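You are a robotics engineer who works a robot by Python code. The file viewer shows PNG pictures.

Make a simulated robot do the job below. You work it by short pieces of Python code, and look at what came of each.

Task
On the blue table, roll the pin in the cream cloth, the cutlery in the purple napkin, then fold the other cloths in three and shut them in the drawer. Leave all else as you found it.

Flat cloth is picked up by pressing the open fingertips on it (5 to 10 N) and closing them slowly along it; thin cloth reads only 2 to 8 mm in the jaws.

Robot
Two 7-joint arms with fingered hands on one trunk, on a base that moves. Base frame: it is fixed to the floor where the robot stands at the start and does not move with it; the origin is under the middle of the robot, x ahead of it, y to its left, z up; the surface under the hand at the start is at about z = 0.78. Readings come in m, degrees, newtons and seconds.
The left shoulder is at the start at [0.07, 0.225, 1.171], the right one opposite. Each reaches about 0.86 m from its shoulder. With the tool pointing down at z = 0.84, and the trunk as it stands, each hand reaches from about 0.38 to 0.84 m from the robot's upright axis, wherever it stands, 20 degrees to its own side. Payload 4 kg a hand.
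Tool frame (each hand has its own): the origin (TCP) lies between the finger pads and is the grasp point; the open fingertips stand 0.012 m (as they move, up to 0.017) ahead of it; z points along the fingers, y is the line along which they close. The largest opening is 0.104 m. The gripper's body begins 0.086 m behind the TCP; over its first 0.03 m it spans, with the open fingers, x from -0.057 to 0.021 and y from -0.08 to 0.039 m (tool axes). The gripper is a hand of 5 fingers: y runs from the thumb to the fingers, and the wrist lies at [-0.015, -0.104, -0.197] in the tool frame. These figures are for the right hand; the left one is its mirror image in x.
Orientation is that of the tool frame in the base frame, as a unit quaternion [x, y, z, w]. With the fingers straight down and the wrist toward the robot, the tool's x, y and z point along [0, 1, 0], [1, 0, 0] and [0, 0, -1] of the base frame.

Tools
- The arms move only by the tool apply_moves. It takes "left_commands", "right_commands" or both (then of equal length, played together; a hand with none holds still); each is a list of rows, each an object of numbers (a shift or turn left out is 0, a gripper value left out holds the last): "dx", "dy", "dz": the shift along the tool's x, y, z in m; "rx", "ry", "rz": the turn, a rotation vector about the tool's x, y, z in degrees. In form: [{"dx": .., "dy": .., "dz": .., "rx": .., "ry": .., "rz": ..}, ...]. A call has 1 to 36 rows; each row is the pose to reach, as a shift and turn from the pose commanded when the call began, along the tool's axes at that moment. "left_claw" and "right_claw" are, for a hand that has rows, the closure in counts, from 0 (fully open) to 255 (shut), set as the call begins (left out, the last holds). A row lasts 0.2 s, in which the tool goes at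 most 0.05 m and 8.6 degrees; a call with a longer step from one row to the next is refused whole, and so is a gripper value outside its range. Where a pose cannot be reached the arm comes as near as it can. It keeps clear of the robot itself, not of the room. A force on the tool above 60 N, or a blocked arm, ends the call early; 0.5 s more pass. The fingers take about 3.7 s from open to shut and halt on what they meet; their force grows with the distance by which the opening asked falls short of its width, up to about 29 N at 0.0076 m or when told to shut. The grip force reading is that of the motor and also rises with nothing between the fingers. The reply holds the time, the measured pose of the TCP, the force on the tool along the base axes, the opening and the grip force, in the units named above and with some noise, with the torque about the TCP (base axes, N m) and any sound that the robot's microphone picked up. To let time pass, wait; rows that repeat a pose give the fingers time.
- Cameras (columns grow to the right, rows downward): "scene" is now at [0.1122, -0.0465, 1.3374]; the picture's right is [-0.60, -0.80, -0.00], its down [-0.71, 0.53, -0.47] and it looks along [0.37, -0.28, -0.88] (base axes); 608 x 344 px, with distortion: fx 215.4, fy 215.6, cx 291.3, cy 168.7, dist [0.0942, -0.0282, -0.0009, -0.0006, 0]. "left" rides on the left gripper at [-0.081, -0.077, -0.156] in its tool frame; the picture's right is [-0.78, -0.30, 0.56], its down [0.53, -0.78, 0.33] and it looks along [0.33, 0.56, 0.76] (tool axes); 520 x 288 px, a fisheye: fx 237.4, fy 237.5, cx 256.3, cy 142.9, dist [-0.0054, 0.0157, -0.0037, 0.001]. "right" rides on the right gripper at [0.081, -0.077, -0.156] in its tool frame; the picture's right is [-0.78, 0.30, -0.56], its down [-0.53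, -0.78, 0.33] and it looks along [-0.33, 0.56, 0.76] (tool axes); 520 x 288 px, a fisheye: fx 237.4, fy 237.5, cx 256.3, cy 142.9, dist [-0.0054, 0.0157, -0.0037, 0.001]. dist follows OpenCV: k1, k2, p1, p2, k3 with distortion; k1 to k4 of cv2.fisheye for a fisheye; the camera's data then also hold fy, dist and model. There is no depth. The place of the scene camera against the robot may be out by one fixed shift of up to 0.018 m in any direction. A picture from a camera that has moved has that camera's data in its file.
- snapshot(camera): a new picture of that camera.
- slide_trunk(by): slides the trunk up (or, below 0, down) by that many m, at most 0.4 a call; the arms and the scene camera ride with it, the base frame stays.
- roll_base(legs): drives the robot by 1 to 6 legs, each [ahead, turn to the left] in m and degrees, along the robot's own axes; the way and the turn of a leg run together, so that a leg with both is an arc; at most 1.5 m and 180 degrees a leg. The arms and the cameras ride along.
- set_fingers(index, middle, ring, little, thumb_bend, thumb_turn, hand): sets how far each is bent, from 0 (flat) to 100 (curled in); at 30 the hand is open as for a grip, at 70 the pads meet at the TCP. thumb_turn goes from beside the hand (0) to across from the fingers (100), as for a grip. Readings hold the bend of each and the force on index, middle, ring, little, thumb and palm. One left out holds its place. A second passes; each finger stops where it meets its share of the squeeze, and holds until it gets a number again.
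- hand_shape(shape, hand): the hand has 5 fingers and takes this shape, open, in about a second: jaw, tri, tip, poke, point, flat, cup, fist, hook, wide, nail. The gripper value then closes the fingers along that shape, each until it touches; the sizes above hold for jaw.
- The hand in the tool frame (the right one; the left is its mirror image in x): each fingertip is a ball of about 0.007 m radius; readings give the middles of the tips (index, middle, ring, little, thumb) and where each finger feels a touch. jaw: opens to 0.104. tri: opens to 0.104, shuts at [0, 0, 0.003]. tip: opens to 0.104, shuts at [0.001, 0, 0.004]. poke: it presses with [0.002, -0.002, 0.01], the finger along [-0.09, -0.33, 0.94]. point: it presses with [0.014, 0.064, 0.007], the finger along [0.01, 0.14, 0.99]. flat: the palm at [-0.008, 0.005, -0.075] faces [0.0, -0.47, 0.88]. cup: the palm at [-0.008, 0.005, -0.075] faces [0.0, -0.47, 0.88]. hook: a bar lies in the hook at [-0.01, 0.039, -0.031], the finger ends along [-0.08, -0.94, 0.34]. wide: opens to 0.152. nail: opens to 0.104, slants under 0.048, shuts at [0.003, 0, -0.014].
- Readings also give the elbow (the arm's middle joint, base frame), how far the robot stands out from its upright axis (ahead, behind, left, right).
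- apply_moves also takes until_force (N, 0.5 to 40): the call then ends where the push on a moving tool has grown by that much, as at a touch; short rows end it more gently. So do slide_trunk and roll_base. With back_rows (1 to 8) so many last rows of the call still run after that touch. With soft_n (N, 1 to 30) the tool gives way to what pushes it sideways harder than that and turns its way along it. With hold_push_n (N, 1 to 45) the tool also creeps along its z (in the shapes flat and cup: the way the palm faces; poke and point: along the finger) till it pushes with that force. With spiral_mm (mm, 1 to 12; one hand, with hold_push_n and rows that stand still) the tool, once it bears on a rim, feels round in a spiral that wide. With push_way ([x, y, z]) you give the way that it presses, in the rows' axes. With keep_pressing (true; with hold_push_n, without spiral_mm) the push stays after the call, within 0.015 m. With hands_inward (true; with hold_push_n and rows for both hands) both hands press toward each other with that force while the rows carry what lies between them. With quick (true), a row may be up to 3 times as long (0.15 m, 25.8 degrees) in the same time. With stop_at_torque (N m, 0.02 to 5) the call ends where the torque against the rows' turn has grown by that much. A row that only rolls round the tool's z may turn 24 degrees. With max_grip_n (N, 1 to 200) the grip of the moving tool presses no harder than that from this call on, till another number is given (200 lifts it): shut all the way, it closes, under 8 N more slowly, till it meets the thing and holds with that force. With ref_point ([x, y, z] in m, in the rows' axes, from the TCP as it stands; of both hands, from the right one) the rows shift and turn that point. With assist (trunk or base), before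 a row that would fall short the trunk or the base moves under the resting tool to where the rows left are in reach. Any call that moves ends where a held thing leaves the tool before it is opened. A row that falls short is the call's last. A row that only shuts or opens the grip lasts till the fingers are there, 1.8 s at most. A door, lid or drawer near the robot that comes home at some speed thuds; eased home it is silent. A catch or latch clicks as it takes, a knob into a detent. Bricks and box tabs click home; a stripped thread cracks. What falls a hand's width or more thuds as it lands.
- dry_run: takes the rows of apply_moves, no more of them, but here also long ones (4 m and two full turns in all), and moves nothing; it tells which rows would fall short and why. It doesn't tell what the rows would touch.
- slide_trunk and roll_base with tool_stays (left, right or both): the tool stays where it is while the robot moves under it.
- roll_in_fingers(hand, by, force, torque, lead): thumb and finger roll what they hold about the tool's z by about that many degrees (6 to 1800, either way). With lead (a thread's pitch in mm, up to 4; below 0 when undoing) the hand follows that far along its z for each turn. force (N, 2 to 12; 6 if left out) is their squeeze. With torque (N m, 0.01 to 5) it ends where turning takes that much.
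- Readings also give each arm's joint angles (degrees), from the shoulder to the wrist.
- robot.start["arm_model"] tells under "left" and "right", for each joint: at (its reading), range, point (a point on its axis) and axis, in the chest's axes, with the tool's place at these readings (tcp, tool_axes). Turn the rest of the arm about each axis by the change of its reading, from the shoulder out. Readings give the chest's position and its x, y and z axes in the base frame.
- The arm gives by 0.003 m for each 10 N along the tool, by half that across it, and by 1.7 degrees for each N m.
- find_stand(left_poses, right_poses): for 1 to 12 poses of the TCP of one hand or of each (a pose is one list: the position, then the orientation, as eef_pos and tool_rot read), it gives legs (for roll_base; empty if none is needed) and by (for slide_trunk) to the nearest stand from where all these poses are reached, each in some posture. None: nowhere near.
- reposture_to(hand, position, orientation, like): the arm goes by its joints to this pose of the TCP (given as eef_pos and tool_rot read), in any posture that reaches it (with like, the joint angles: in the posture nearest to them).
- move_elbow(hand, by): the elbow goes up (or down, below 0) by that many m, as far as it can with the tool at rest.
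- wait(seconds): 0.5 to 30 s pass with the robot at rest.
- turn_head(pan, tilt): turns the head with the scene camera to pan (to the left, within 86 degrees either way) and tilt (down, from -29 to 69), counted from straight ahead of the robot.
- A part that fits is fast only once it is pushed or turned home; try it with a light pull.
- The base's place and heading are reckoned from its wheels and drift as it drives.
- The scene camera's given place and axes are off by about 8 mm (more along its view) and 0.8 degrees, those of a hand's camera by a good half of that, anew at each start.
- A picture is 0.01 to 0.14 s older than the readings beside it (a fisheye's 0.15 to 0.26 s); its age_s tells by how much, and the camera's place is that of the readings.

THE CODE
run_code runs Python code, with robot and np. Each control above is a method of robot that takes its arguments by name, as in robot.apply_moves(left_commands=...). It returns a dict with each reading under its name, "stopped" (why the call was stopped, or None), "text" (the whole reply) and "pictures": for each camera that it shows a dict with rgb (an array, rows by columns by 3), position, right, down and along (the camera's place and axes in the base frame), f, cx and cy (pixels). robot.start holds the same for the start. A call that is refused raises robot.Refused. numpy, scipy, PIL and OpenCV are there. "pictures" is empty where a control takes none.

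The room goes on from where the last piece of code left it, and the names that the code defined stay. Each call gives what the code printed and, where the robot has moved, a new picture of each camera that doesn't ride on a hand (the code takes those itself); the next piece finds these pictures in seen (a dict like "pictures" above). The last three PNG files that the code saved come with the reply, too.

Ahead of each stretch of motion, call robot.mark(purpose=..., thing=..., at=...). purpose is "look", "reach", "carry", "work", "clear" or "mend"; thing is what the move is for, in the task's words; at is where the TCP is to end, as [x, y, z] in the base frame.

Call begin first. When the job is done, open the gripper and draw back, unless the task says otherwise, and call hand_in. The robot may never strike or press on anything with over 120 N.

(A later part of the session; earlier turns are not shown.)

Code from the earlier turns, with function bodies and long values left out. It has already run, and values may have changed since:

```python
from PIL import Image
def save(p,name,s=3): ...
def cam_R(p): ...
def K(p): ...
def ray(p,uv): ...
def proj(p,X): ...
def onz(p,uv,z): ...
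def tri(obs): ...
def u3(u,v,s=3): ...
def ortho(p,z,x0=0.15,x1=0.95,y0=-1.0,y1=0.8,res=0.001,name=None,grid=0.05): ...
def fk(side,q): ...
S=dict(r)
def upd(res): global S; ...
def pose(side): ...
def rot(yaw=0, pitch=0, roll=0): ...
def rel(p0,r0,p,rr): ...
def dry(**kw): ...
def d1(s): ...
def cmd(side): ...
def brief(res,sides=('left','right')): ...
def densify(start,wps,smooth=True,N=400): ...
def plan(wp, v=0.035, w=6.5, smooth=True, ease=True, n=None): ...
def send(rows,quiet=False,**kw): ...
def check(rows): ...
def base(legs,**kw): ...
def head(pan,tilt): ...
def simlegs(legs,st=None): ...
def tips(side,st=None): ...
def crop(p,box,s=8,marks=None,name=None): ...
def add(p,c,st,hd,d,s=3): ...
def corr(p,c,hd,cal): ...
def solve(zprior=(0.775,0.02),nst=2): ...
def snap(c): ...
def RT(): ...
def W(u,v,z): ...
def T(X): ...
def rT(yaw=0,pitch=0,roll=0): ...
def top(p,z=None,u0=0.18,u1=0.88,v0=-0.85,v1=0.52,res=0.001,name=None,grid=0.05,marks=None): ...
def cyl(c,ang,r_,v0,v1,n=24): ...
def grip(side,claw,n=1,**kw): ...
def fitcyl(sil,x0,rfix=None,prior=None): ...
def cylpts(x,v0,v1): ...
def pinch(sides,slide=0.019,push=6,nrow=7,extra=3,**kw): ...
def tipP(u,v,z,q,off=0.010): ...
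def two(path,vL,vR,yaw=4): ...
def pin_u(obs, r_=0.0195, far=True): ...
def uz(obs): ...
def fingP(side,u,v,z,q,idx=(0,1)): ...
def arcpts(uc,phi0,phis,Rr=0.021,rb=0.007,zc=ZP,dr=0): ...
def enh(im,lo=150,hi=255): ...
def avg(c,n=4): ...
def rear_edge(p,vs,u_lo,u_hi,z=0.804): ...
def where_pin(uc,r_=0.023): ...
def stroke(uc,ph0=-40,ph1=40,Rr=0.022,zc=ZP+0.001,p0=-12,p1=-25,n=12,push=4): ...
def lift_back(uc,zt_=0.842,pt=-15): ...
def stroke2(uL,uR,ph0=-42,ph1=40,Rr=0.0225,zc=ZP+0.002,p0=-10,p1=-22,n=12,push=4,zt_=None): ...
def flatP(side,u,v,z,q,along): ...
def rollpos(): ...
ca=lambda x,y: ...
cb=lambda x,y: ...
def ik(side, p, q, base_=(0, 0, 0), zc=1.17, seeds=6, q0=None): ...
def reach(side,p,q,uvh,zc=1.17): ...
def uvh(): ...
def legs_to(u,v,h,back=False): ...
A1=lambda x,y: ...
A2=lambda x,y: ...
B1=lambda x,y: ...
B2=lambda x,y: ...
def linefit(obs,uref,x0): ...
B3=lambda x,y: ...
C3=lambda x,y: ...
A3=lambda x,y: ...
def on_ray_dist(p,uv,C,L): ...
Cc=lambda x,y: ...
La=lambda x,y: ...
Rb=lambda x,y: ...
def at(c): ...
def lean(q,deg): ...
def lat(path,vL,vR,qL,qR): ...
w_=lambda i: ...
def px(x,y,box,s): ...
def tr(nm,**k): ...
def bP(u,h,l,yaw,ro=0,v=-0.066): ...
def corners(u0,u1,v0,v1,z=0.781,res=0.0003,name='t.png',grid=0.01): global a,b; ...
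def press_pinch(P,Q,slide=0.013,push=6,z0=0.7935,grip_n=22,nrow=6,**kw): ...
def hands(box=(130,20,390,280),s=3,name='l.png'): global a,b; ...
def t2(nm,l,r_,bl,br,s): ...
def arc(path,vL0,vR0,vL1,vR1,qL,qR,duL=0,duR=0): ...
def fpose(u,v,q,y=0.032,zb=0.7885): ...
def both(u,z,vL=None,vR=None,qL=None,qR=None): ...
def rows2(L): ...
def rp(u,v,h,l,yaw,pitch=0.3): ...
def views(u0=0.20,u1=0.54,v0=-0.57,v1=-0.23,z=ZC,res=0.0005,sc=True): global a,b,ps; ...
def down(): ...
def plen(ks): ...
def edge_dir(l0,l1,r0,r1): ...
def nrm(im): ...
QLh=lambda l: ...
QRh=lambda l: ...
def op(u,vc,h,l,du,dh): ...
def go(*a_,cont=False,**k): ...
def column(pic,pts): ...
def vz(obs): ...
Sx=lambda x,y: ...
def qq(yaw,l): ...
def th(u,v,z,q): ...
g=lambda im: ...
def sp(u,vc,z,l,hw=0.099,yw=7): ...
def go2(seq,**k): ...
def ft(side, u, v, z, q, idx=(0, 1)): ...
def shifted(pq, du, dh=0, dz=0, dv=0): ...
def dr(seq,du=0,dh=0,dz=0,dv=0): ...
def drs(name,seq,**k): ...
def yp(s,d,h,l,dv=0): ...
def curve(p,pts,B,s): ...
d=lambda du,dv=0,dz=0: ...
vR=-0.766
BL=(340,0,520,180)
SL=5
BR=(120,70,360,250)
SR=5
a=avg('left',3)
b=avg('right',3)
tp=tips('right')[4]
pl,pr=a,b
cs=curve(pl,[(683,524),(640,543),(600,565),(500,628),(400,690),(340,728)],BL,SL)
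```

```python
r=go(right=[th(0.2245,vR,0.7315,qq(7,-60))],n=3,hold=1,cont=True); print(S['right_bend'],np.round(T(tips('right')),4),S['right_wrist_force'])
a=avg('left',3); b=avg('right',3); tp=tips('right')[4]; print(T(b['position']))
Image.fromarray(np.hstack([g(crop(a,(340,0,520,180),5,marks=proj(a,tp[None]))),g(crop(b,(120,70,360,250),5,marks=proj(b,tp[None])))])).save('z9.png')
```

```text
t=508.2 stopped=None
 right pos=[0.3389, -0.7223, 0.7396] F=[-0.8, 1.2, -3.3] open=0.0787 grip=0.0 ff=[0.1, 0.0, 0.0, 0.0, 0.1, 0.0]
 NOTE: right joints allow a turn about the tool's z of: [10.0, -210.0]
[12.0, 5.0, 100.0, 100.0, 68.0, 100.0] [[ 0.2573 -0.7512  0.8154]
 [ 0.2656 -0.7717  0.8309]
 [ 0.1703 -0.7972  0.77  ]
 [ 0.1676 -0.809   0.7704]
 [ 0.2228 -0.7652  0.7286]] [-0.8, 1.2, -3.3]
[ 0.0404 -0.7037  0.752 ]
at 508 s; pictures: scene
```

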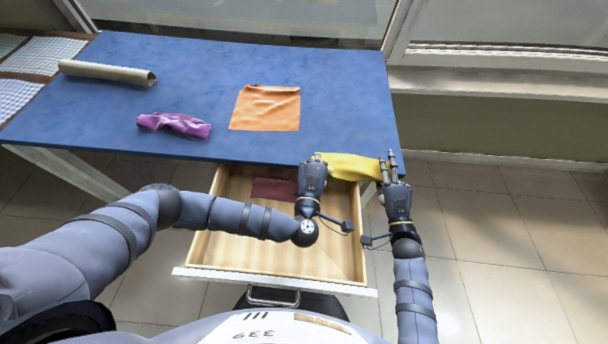

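View /workdir/runs/start0/z9.png

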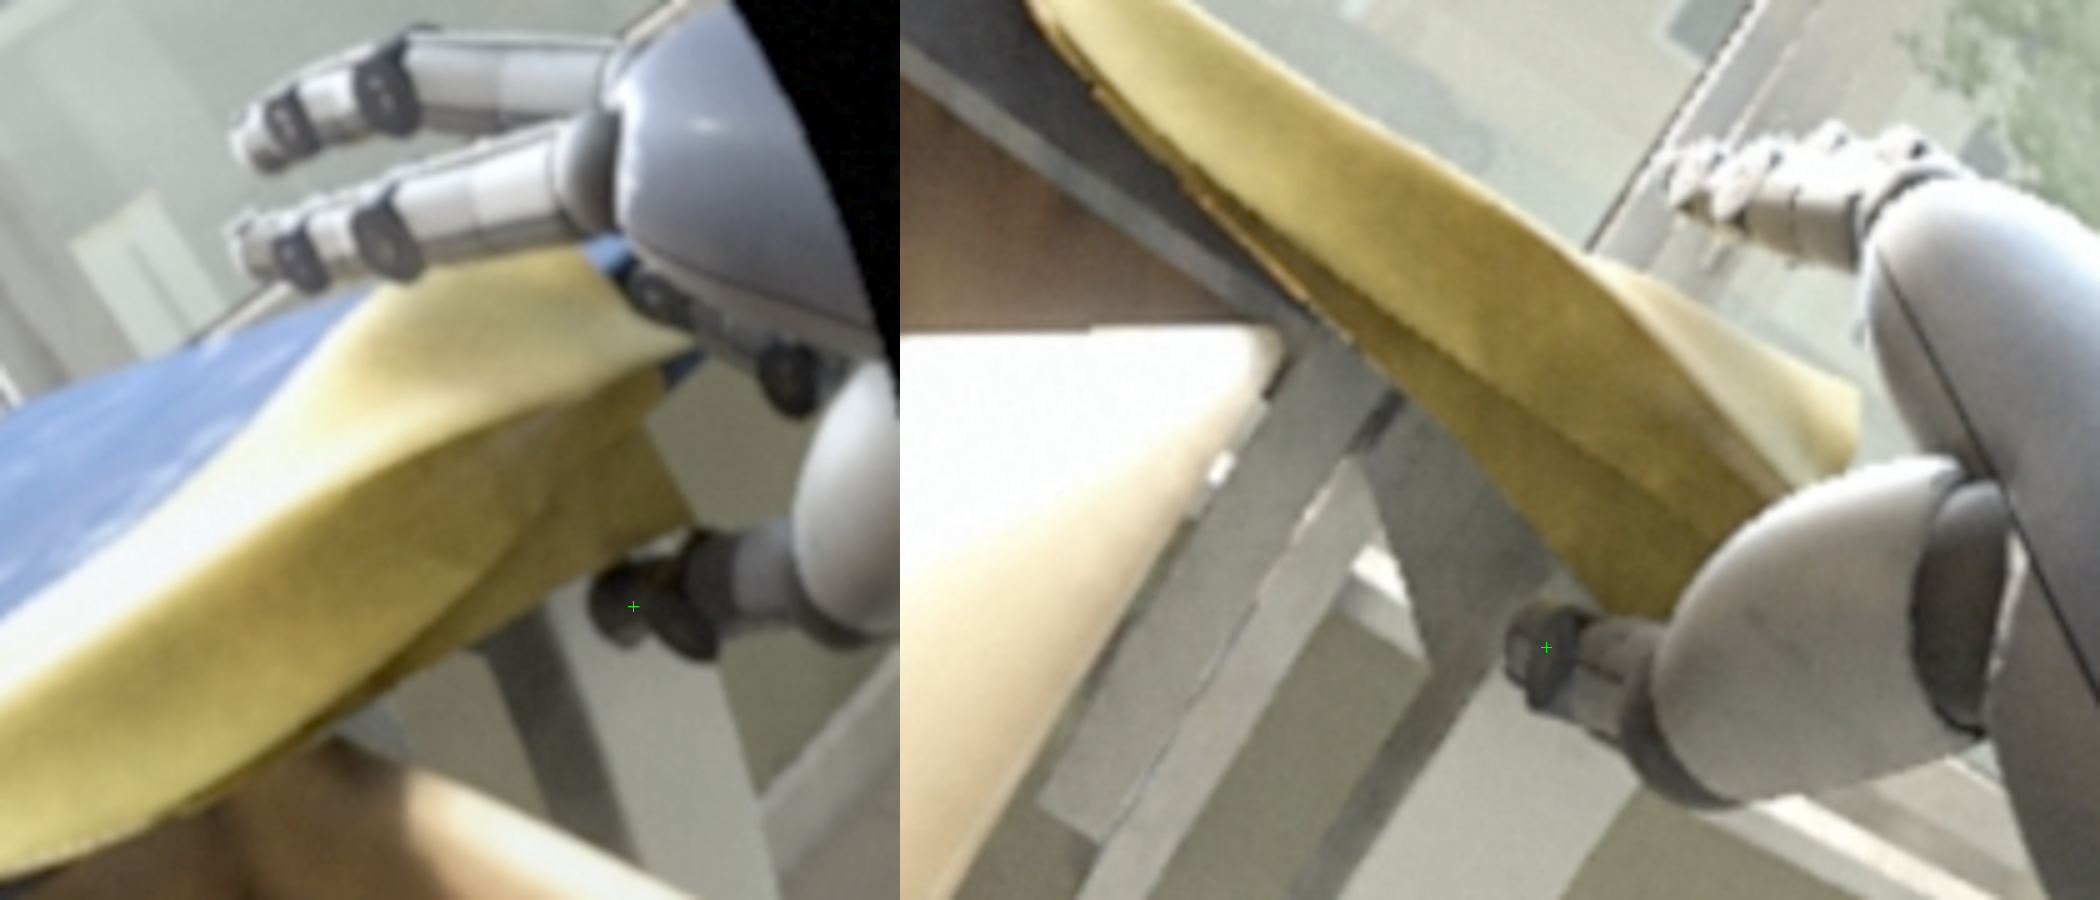

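```python
r=go(right=[th(0.224,vR,0.738,qq(7,-60)),th(0.218,vR,0.746,qq(7,-58)),th(0.211,vR,0.756,qq(7,-55))],v=0.007,cont=True); print(S['right_bend'],np.round(T(tips('right')),4),S['right_wrist_force'])
a=avg('left',3); b=avg('right',3); tp=tips('right')[4]
Image.fromarray(np.hstack([g(crop(a,(340,0,520,180),5,marks=proj(a,tp[None]))),g(crop(b,(120,70,360,250),5,marks=proj(b,tp[None])))])).save('z10.png')
```

```text
t=509.7 stopped=None
 right pos=[0.3271, -0.7239, 0.764] F=[-0.3, 1.9, -2.8] open=0.0788 grip=0.1 ff=[0.0, 0.0, 0.0, 0.0, 0.0, 0.0]
 NOTE: right joints allow a turn about the tool's z of: [20.0, -270.0]
[11.0, 5.0, 100.0, 100.0, 68.0, 100.0] [[ 0.2516 -0.7506  0.8368]
 [ 0.2612 -0.771   0.8517]
 [ 0.1611 -0.7969  0.7991]
 [ 0.1584 -0.8087  0.7998]
 [ 0.21   -0.765   0.7533]] [-0.3, 1.9, -2.8]
at 510 s; pictures: scene
```

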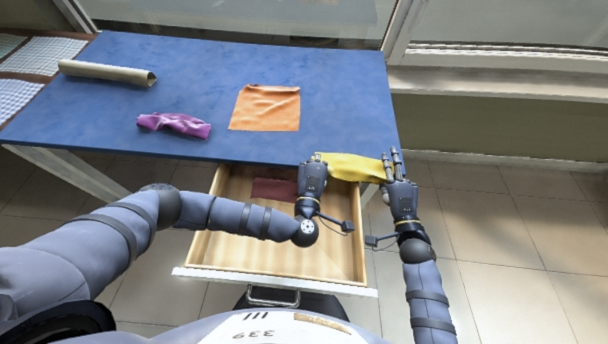

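View /workdir/runs/start0/z10.png

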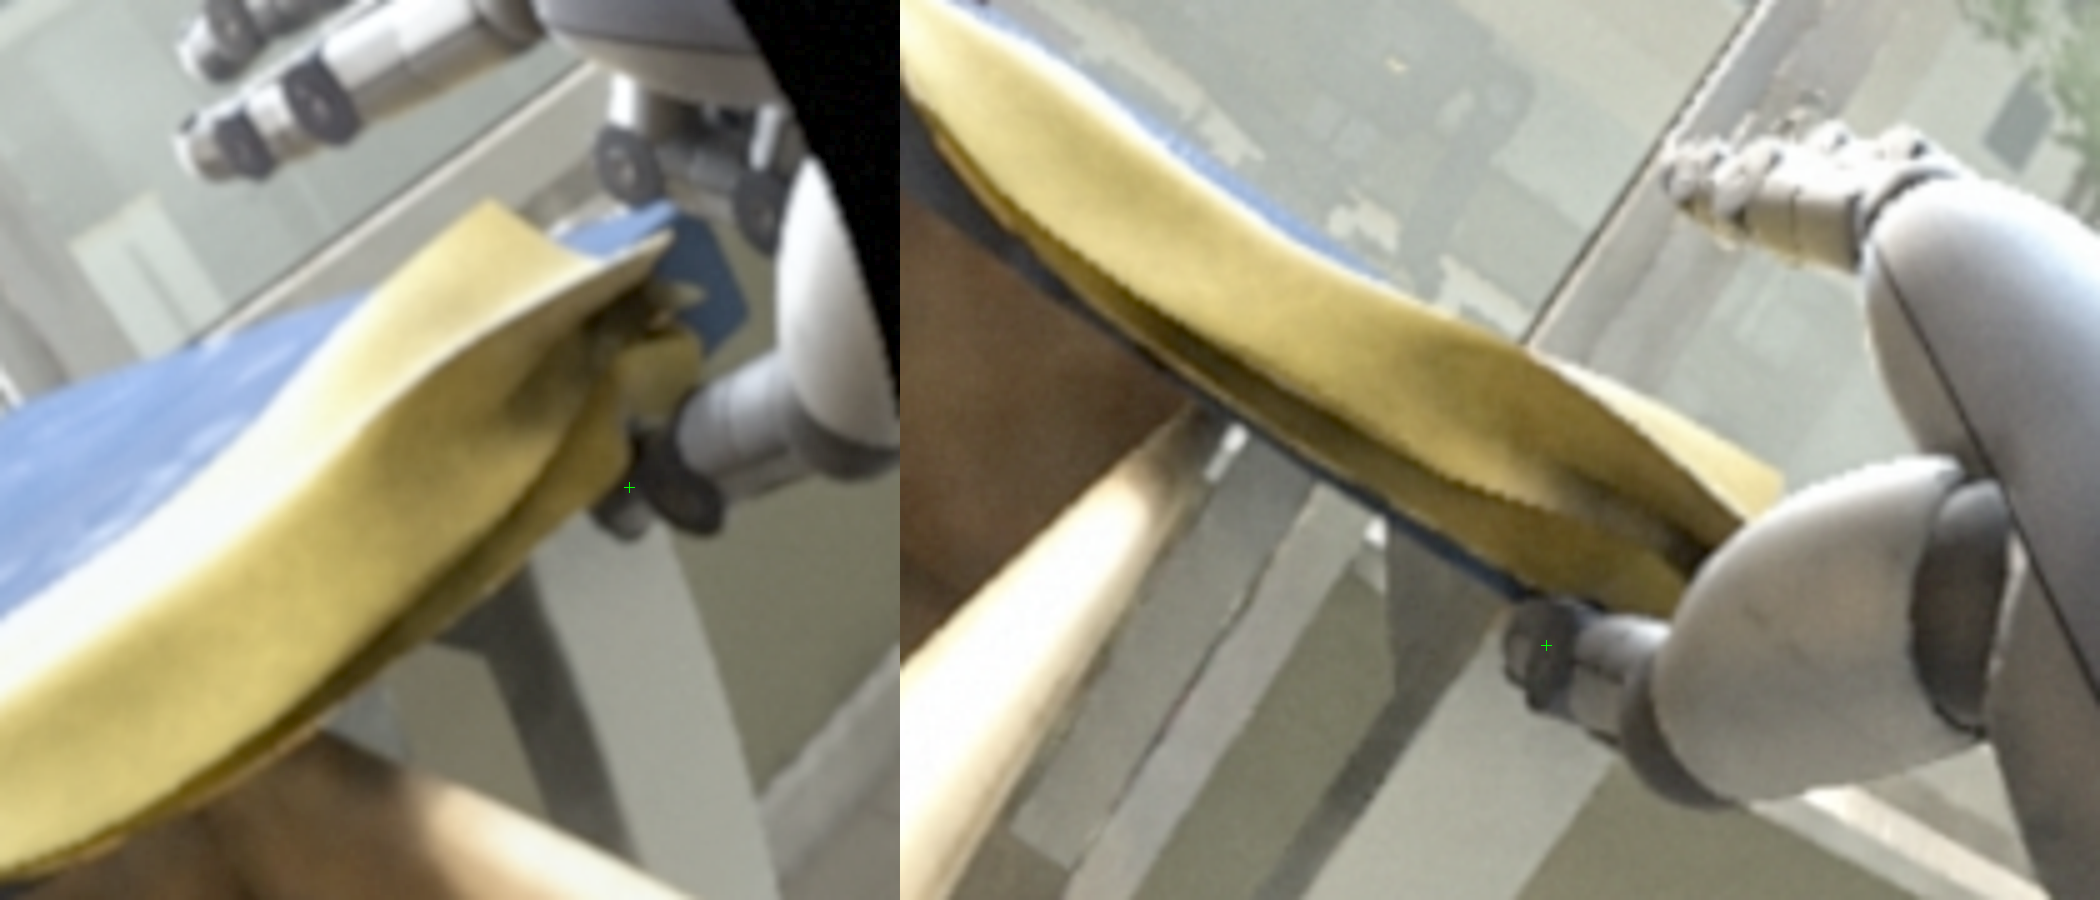

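```python
r=go(right=[th(0.203,vR,0.766,qq(7,-58)),th(0.201,vR,0.776,qq(7,-63)),th(0.207,vR,0.781,qq(7,-66)),th(0.2195,vR,0.781,qq(7,-66))],v=0.008,cont=True); print(S['right_bend'],np.round(T(tips('right')),4),S['right_wrist_force'])
a=avg('left',3); b=avg('right',3); tp=tips('right')[4]
Image.fromarray(np.hstack([g(crop(a,(340,0,520,180),5,marks=proj(a,tp[None]))),g(crop(b,(120,70,360,250),5,marks=proj(b,tp[None])))])).save('z11.png')
```

```text
t=511.8 stopped=None
 right pos=[0.3332, -0.7232, 0.7893] F=[-2.2, 1.2, -2.2] open=0.0839 grip=0.0 ff=[0.0, 0.1, 0.0, 0.0, 0.2, 0.1]
 NOTE: right joints allow a turn about the tool's z of: [20.0, -200.0]
[8.0, 5.0, 100.0, 100.0, 68.0, 100.0] [[ 0.2408 -0.7534  0.8737]
 [ 0.25   -0.7735  0.8842]
 [ 0.1617 -0.7978  0.8131]
 [ 0.159  -0.8097  0.813 ]
 [ 0.2182 -0.765   0.7781]] [-2.2, 1.2, -2.2]
at 512 s; pictures: scene
```

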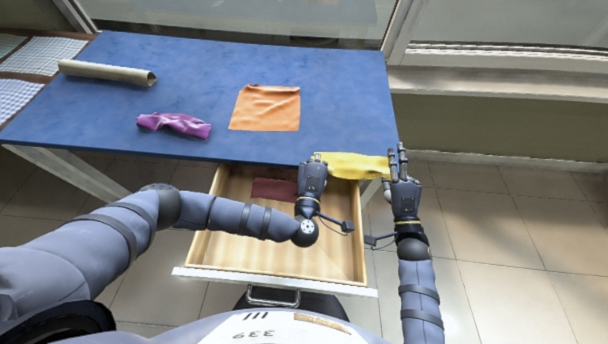

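View /workdir/runs/start0/z11.png

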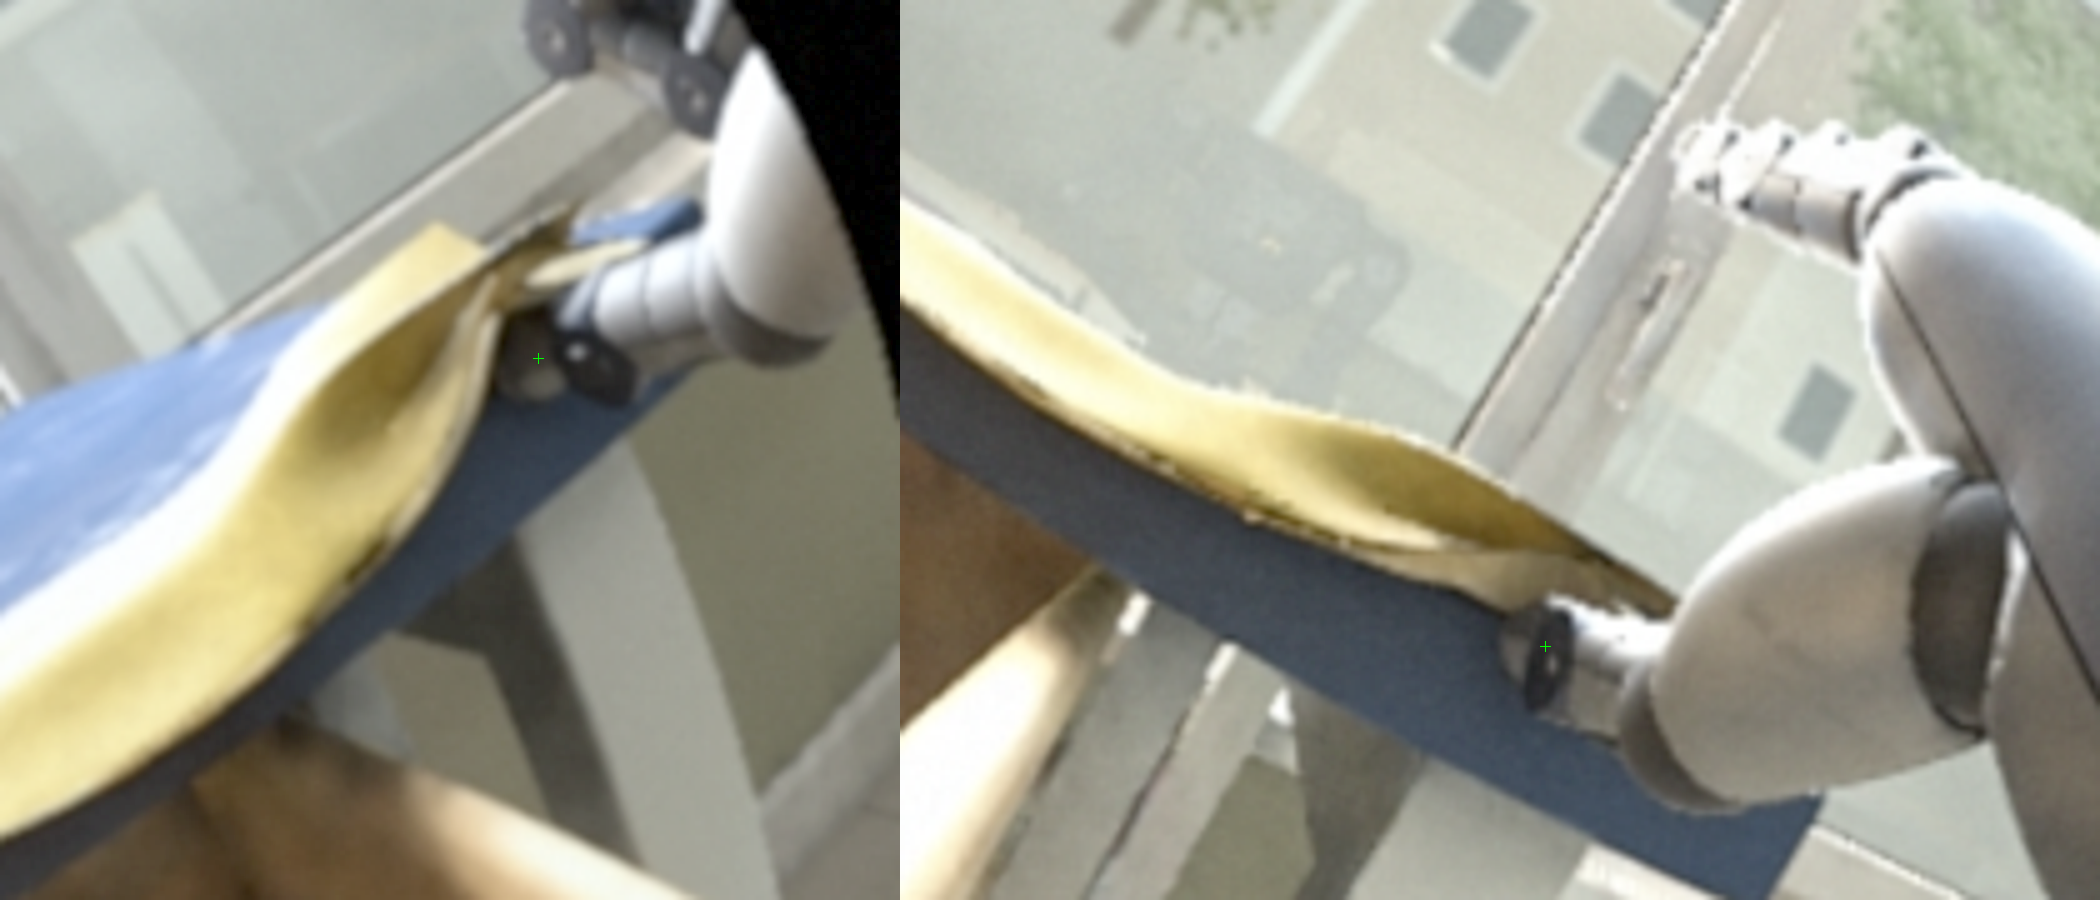

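```python
pl,pr=a,b
def isect(Lpts,Rpts):
    cs=curve(pl,Lpts,BL,SL)
    for q in Rpts:
        best=min(((tri([(pr,px(q[0]-900,q[1],BR,SR)),(pl,c)])) for c in cs),key=lambda t:np.sum(t[1])); print(q,np.round(T(best[0]),4),np.round(best[1],4))
print('hem'); isect([(400,540),(450,455),(483,385),(495,320),(530,280),(585,255),(640,243)],[(1400,558),(1450,553),(1500,552),(1550,555),(1600,575),(1660,612)])
print('upper crease'); isect([(250,470),(300,390),(380,320),(490,255),(572,205)],[(1330,412),(1400,428),(1500,480),(1550,517),(1600,555),(1660,598)])
ps=avg('scene',4); top(ps,z=0.79,u0=0.16,u1=0.34,v0=-0.86,v1=-0.5,res=0.0003,grid=0.02,name='s.png',marks=[T(tp)])
```

```text
hem
(1400, 558) [ 0.2089 -0.7355  0.7789] [0. 0.]
(1450, 553) [ 0.2056 -0.741   0.7834] [0. 0.]
(1500, 552) [ 0.2066 -0.7477  0.7873] [0. 0.]
(1550, 555) [ 0.2075 -0.7549  0.7908] [0. 0.]
(1600, 575) [ 0.2069 -0.7632  0.792 ] [0. 0.]
(1660, 612) [ 0.1965 -0.7706  0.7913] [0. 0.]
upper crease
(1330, 412) [ 0.2289 -0.7167  0.7929] [0. 0.]
(1400, 428) [ 0.2262 -0.7276  0.7966] [0. 0.]
(1500, 480) [ 0.2243 -0.746   0.7978] [0. 0.]
(1550, 517) [ 0.2245 -0.7565  0.7969] [0.0001 0.0001]
(1600, 555) [ 0.2246 -0.7675  0.7959] [0. 0.]
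(1660, 598) [ 0.2246 -0.7809  0.7948] [0. 0.]
at 512 s; pictures: s.png
```

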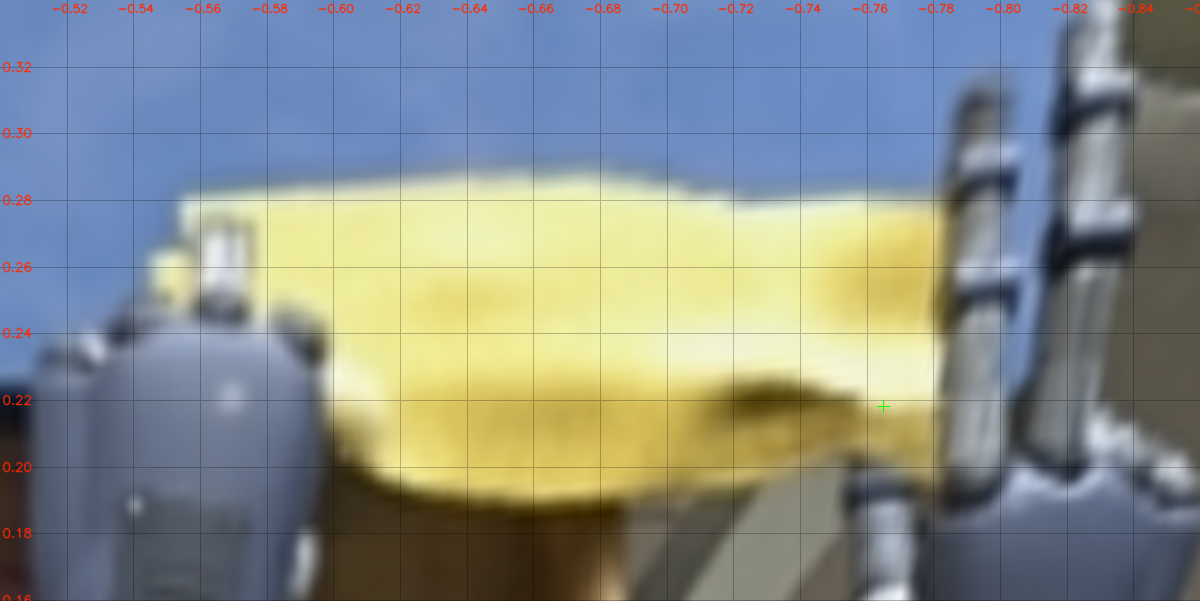

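```python
r=upd(robot.set_fingers(index=66,middle=66,hand='right')); print(r['time_s'],S['right_bend'])
r=go(right=[th(0.2205,vR,0.7775,qq(7,-50))],n=5,hold=2,cont=True); print(S['right_bend'],np.round(T(tips('right')),4),S['right_wrist_force'])
a=avg('left',3); b=avg('right',3); tp=tips('right')[4]
Image.fromarray(np.hstack([g(crop(a,(340,0,520,180),5,marks=proj(a,tp[None]))),g(crop(b,(120,70,360,250),5,marks=proj(b,tp[None])))])).save('z12.png')
```

```text
513.1 [34.0, 26.0, 100.0, 100.0, 68.0, 100.0]
t=515.0 stopped=None
 right pos=[0.3368, -0.7226, 0.7843] F=[-1.4, 1.8, -2.2] open=0.0124 grip=0.0 ff=[0.0, 0.0, 0.0, 0.1, 0.0, 0.0]
 NOTE: right joints allow a turn about the tool's z of: [30.0, -280.0]
[66.0, 66.0, 100.0, 100.0, 65.0, 100.0] [[ 0.2339 -0.7581  0.7908]
 [ 0.236  -0.7747  0.7917]
 [ 0.1742 -0.7963  0.8244]
 [ 0.1715 -0.8081  0.8256]
 [ 0.2161 -0.7663  0.7705]] [-1.4, 1.8, -2.2]
at 515 s; pictures: scene
```

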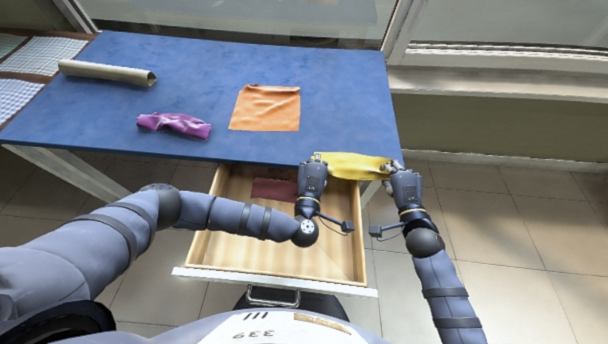

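View /workdir/runs/start0/z12.png

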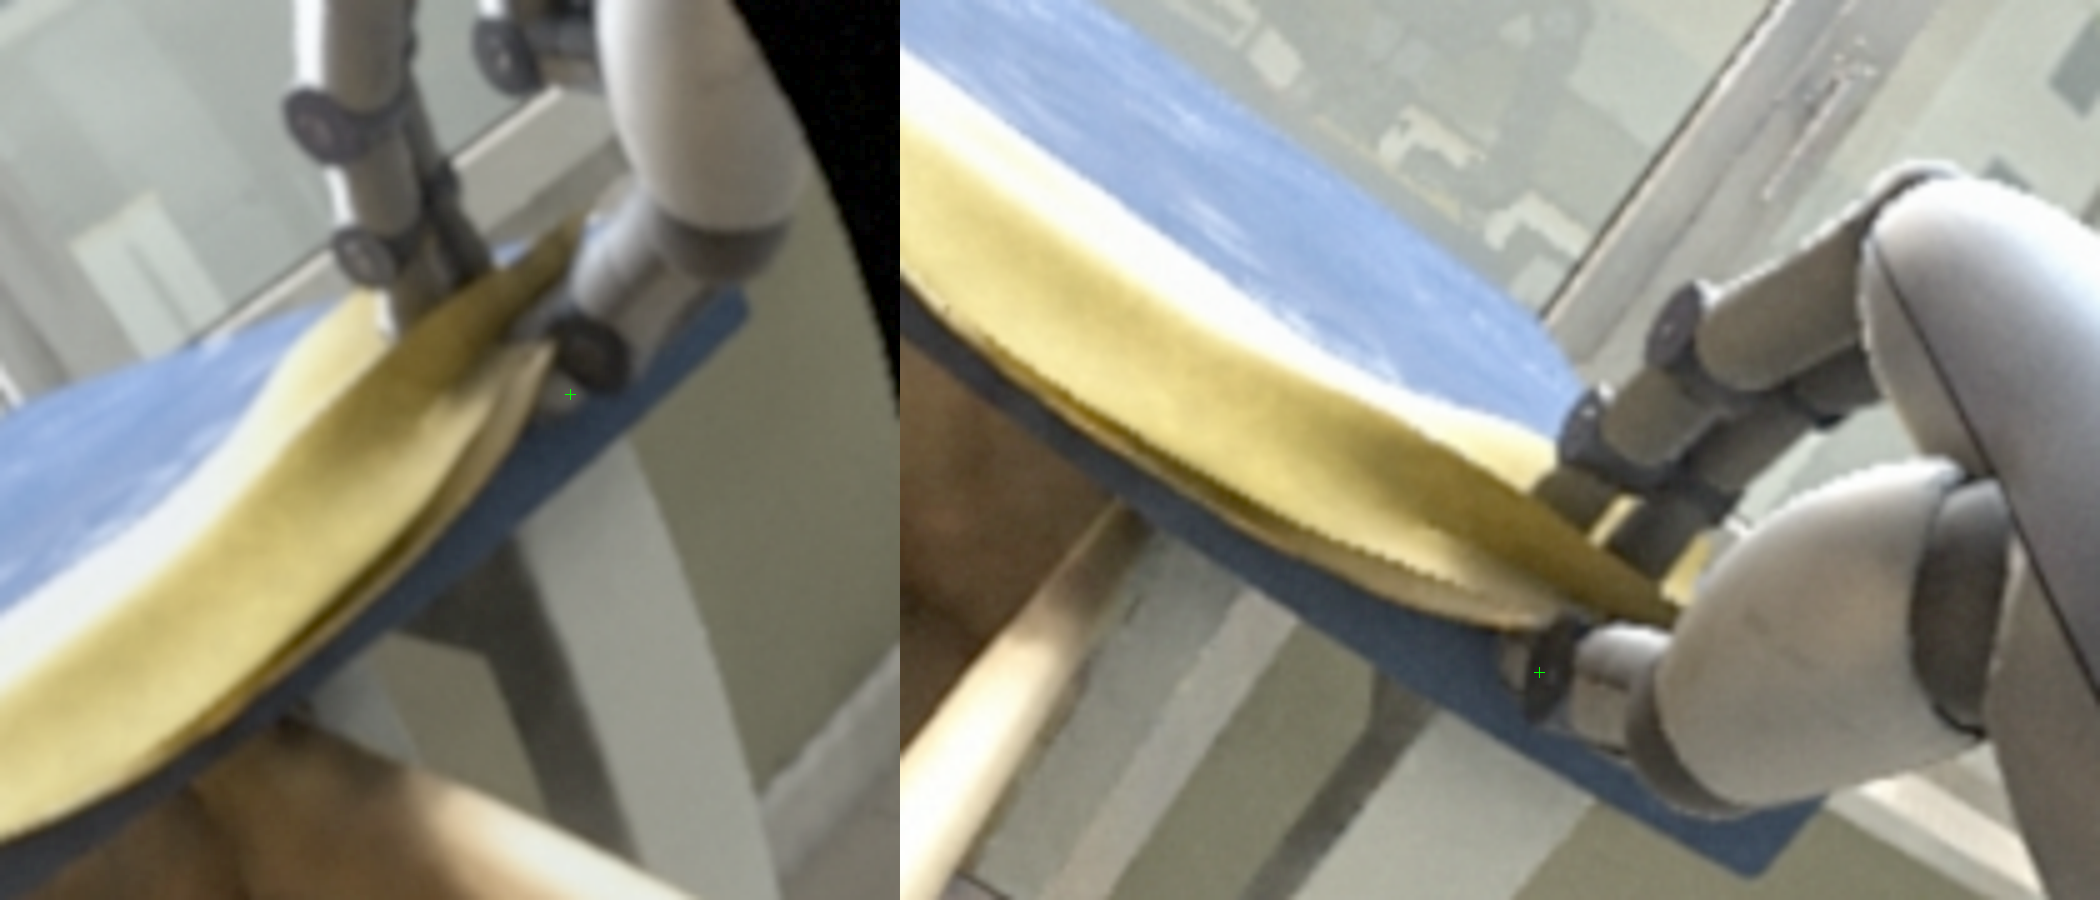

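```python
r=go(right=[th(0.2215,vR,0.784,qq(7,-50))],n=4,hold=2,cont=True,right_claw=255,max_grip_n=14); print(S['right_bend'],np.round(T(tips('right')),4),S['right_wrist_force'],S['left_grasp_force'])
a=avg('left',3); b=avg('right',3); tp=tips('right')[4]
Image.fromarray(np.hstack([g(crop(a,(340,0,520,180),5,marks=proj(a,tp[None]))),g(crop(b,(120,70,360,250),5,marks=proj(b,tp[None])))])).save('z13.png')
print(T(pose('left')[0]),T(pose('right')[0]))
```

```text
t=516.8 stopped=None
 right pos=[0.3376, -0.7222, 0.792] F=[-1.1, 1.6, -1.8] open=0.0000 grip=5.0 ff=[0.1, 0.0, 0.1, 0.0, 0.9, 0.1]
 NOTE: right joints allow a turn about the tool's z of: [30.0, -280.0]
[70.0, 71.0, 98.0, 99.0, 67.0, 100.0] [[ 0.2288 -0.7557  0.7924]
 [ 0.231  -0.7728  0.7909]
 [ 0.1782 -0.7959  0.8266]
 [ 0.1738 -0.8067  0.829 ]
 [ 0.2196 -0.7662  0.7805]] [-1.1, 1.6, -1.8] 14.0
[ 0.2264 -0.5727  0.7955] [ 0.2245 -0.765   0.792 ]
at 517 s; pictures: scene
```

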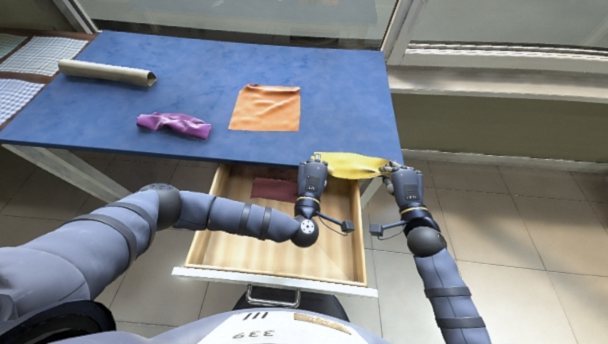

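View /workdir/runs/start0/z13.png

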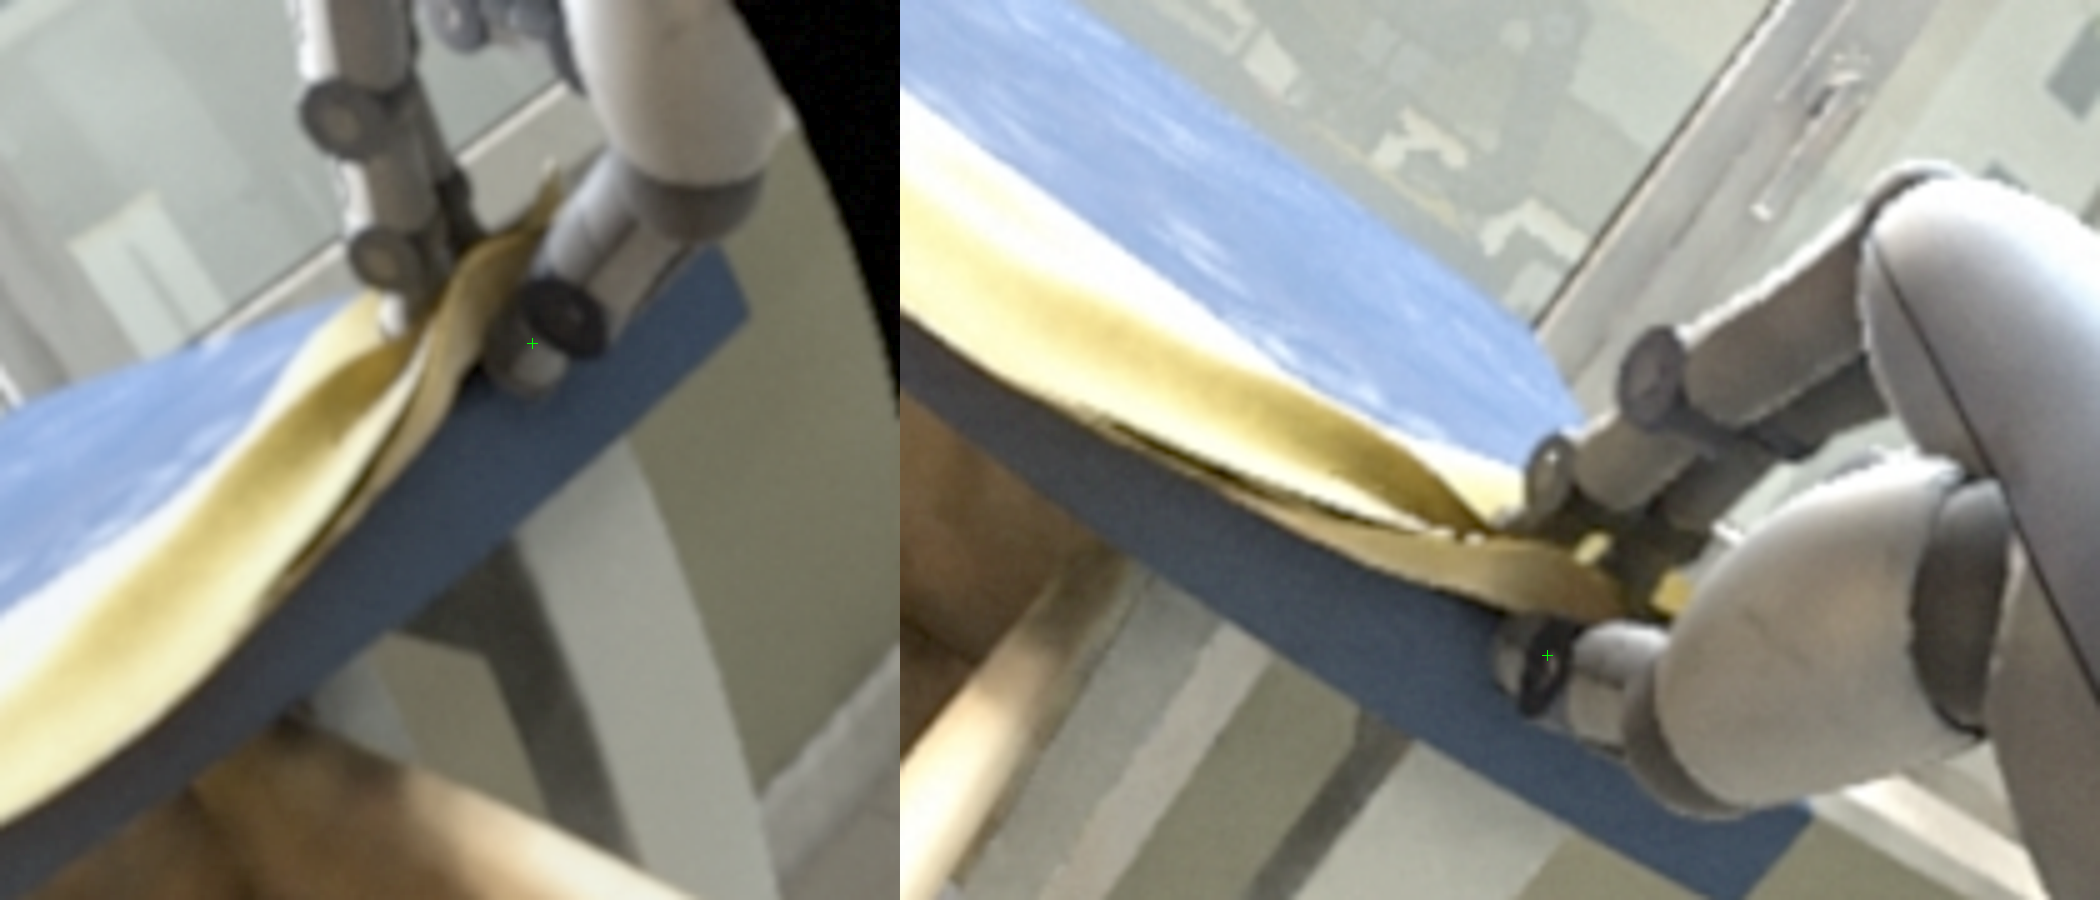

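```python
r=grip('right',255,n=3,max_grip_n=14); print(S['right_bend'],np.round(T(tips('right')),4),S['left_grasp_force'])
print(S['left_joint angles'],S['right_joint angles'],T(S['left_elbow']),T(S['right_elbow']))
```

```text
t=517.6 stopped=None
 right pos=[0.3376, -0.7222, 0.792] F=[-1.0, 1.8, -1.6] open=0.0000 grip=5.0 ff=[0.0, 0.0, 0.0, 0.0, 0.8, 0.1]
 NOTE: right joints allow a turn about the tool's z of: [30.0, -280.0]
[70.0, 71.0, 100.0, 100.0, 68.0, 100.0] [[ 0.2292 -0.755   0.7922]
 [ 0.231  -0.7728  0.7909]
 [ 0.1767 -0.7968  0.8294]
 [ 0.1735 -0.808   0.8313]
 [ 0.2196 -0.7662  0.7805]] 13.6
[42.1, 13.7, -100.7, 95.7, -48.1, -85.5, 102.6] [-21.0, 18.3, -2.4, 110.5, -36.0, -2.2, 52.3] [ 0.0139 -0.2328  0.927 ] [-0.297  -0.8438  0.871 ]
at 518 s; pictures: scene
```

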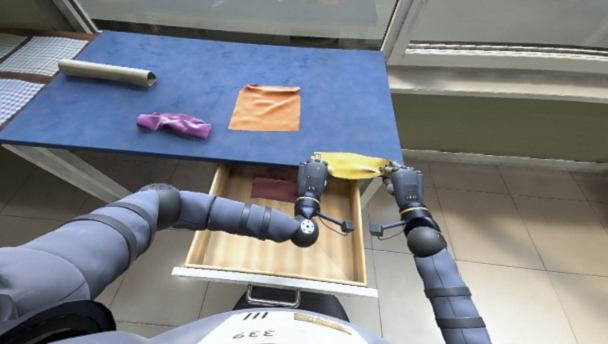

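```python
p,q=cmd('right')
r=go(right=[(p+d(-0.002,0,0.005),q)],n=2,hold=3,cont=True,right_claw=255,max_grip_n=15); print(S['right_bend'],np.round(T(tips('right')),4),S['left_grasp_force'])
print([l for l in r['text'].split('\n') if 'touch' in l or ':' not in l])
a=avg('left',3); b=avg('right',3); tp=tips('right')[4]
Image.fromarray(np.hstack([g(crop(a,(340,0,520,180),5,marks=proj(a,tp[None]))),g(crop(b,(120,70,360,250),5,marks=proj(b,tp[None])))])).save('z14.png')
```

```text
t=518.8 stopped=None
 right pos=[0.3365, -0.7226, 0.7964] F=[0.3, 1.6, -3.0] open=0.0000 grip=9.3 ff=[0.1, 0.0, 0.0, 0.1, 0.0, 0.0]
 NOTE: right joints allow a turn about the tool's z of: [30.0, -280.0]
[70.0, 71.0, 100.0, 100.0, 68.0, 100.0] [[ 0.2278 -0.7553  0.7964]
 [ 0.2303 -0.7716  0.7956]
 [ 0.1746 -0.7959  0.8357]
 [ 0.1716 -0.8086  0.838 ]
 [ 0.2185 -0.7648  0.7848]] 14.4
[]
at 519 s; pictures: scene
```

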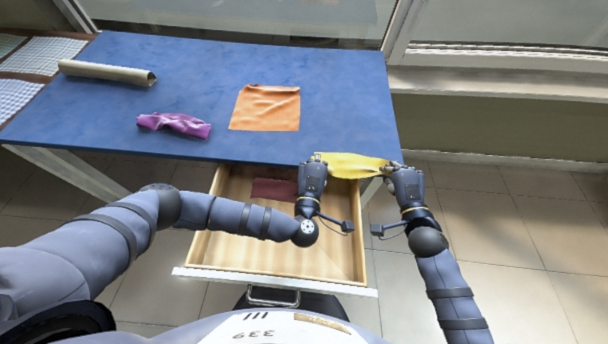

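View /workdir/runs/start0/z14.png

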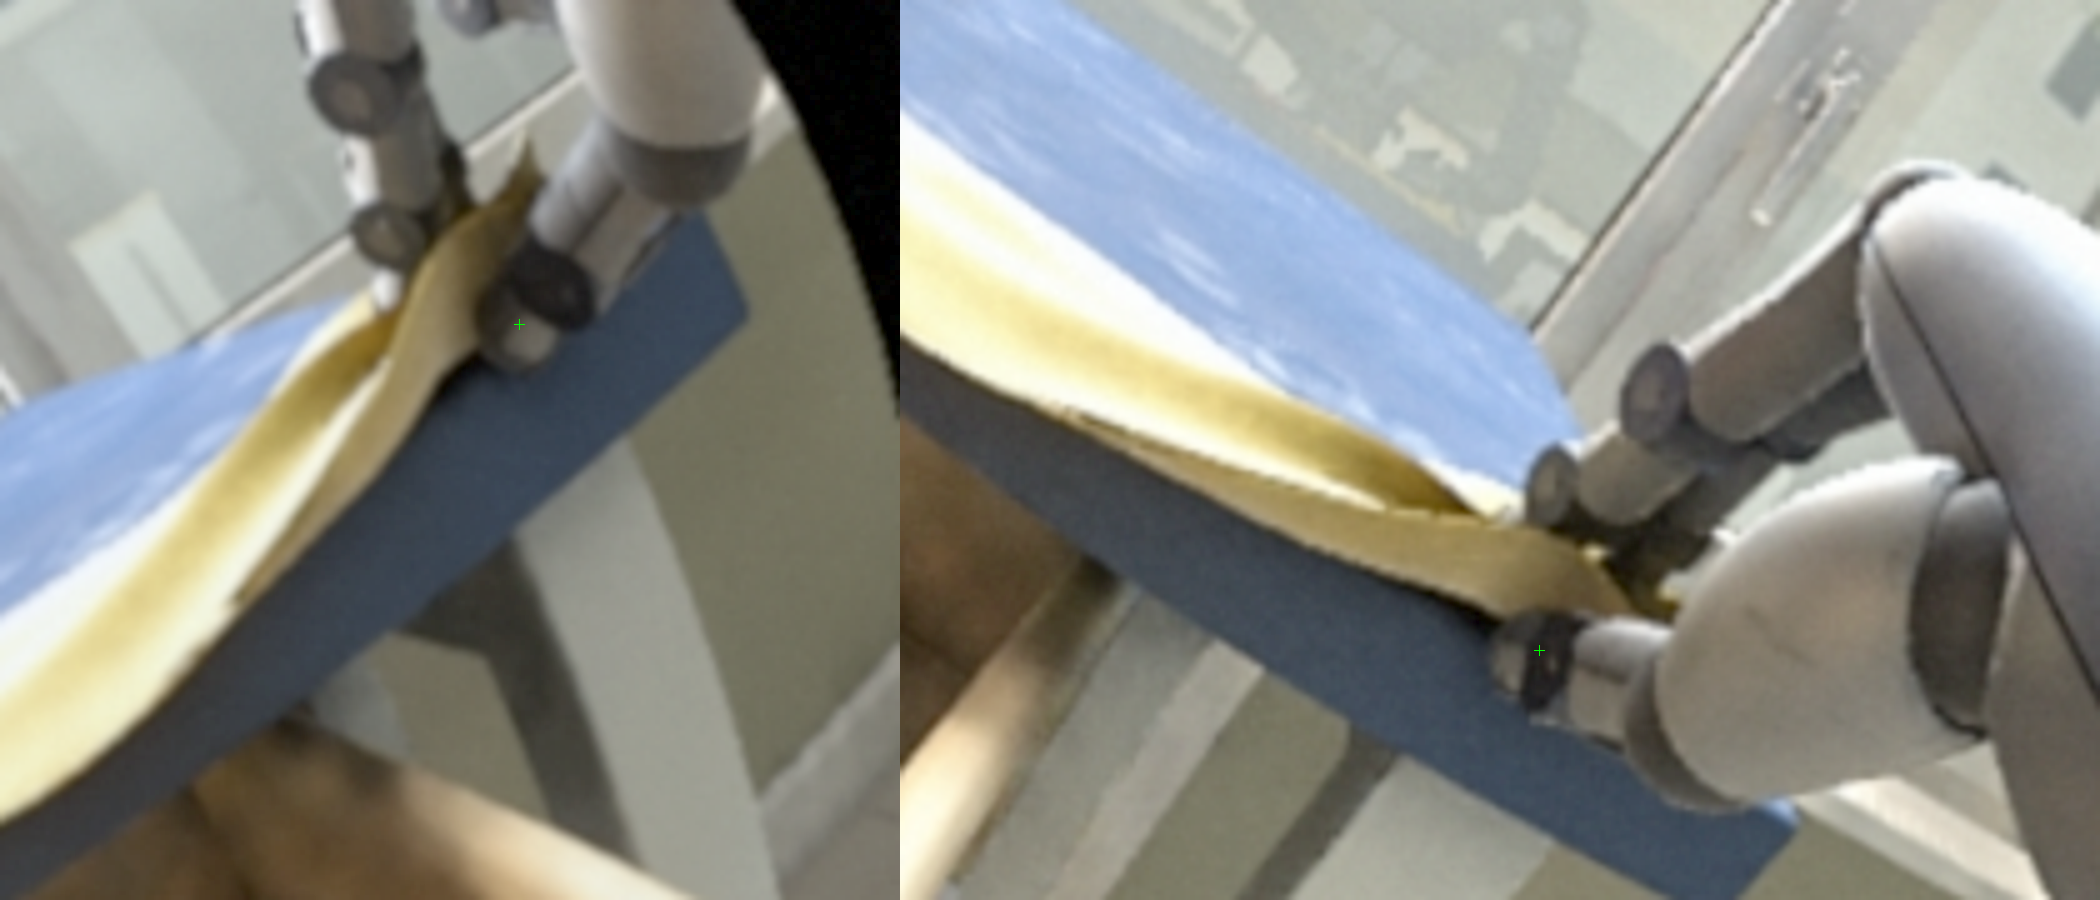

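```python
def sp2(u,vc,z,l,hw=0.096): return ((W(u,vc+hw,z),lean(qq(-7,-50),l+50)),(W(u,vc-hw,z),lean(qq(7,-50),l+50)))
seq=[sp2(0.207,-0.665,0.810,-48),sp2(0.16,-0.60,0.815,-41),sp2(0.10,-0.52,0.79,-20),sp2(0.025,-0.472,0.758,8),sp2(-0.012,-0.47,0.735,28)]
rows=plan({'left':[x[0] for x in seq],'right':[x[1] for x in seq]},v=0.022,w=5.5); print(len(rows['left']),check(rows)[:500])
print(max(abs(np.linalg.norm(l_[0]-r_[0])-0.192) for l_,r_ in zip(rows['left'],rows['right'])))
print(dr([sp2(0.16,-0.60,0.815,-41),sp2(0.025,-0.472,0.758,8),sp2(-0.012,-0.47,0.735,28),sp2(0.008,-0.47,0.665,33),sp2(0.06,-0.47,0.68,33)])[:300])
```

```text
20 every row is in reach
left fingertips at the last pose, as now bent (base frame): [[0.049, -0.381, 0.731], [0.047, -0.361, 0.727], [0.068, -0.336, 0.793], [0.067, -0.323, 0.798], [0.036, -0.372, 0.736]]
right fingertips at the last pose, as now bent (base frame): [[0.073, -0.549, 0.731], [0.075, -0.565, 0.728], [0.106, -0.586, 0.791], [0.11, -0.598, 0.794], [0.061, -0.561, 0.737]]
0.00020334805167671055
every row is in reach
left fingertips at the last pose, as now bent (base frame): [[0.12, -0.37, 0.675], [0.117, -0.35, 0.672], [0.143, -0.324, 0.735], [0.143, -0.312, 0.74], [0.107, -0.361, 0.681]]
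right fingertips at the last pose, as now bent (base frame): [[0.143, -0.538, 0.676], [0.146, -0.555,
at 519 s; pictures: scene
```

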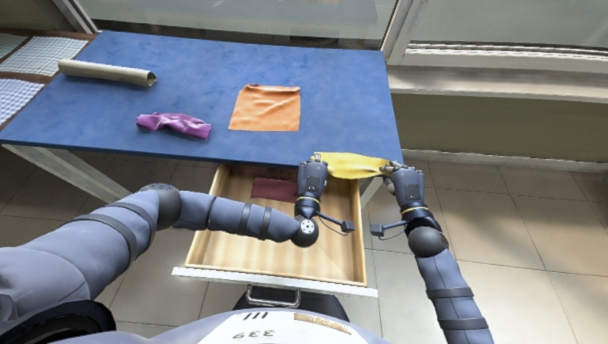

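```python
robot.mark(purpose='carry',thing='yellow cloth',at=list(map(float,W(0.008,-0.47,0.667))))
r=go2([sp2(0.214,-0.667,0.812,-49,0.0955),sp2(0.197,-0.655,0.826,-47,0.095)],v=0.014,cont=True)
print(S['left_grasp_force'],S['right_grasp_force'])
a=avg('left',2); b=avg('right',2)
Image.fromarray(np.hstack([g(crop(a,(160,0,520,288),3)),g(crop(b,(0,0,360,288),3))])).save('z15.png')
```

```text
t=520.3 stopped=None
 left pos=[0.2795, -0.5229, 0.827] F=[-1.1, 1.2, 2.0] open=0.0000 grip=13.3 ff=[0.0, 0.0, 0.1, 0.0, 0.0, 0.1]
 right pos=[0.3082, -0.7107, 0.8242] F=[0.1, 0.7, -3.0] open=0.0000 grip=13.7 ff=[0.1, 0.0, 0.0, 0.1, 0.0, 0.0]
 NOTE: left joints allow a turn about the tool's z of: [130.0, -80.0] | right joints allow a turn about the tool's z of: [40.0, -70.0]
13.3 13.7
at 520 s; pictures: scene
```

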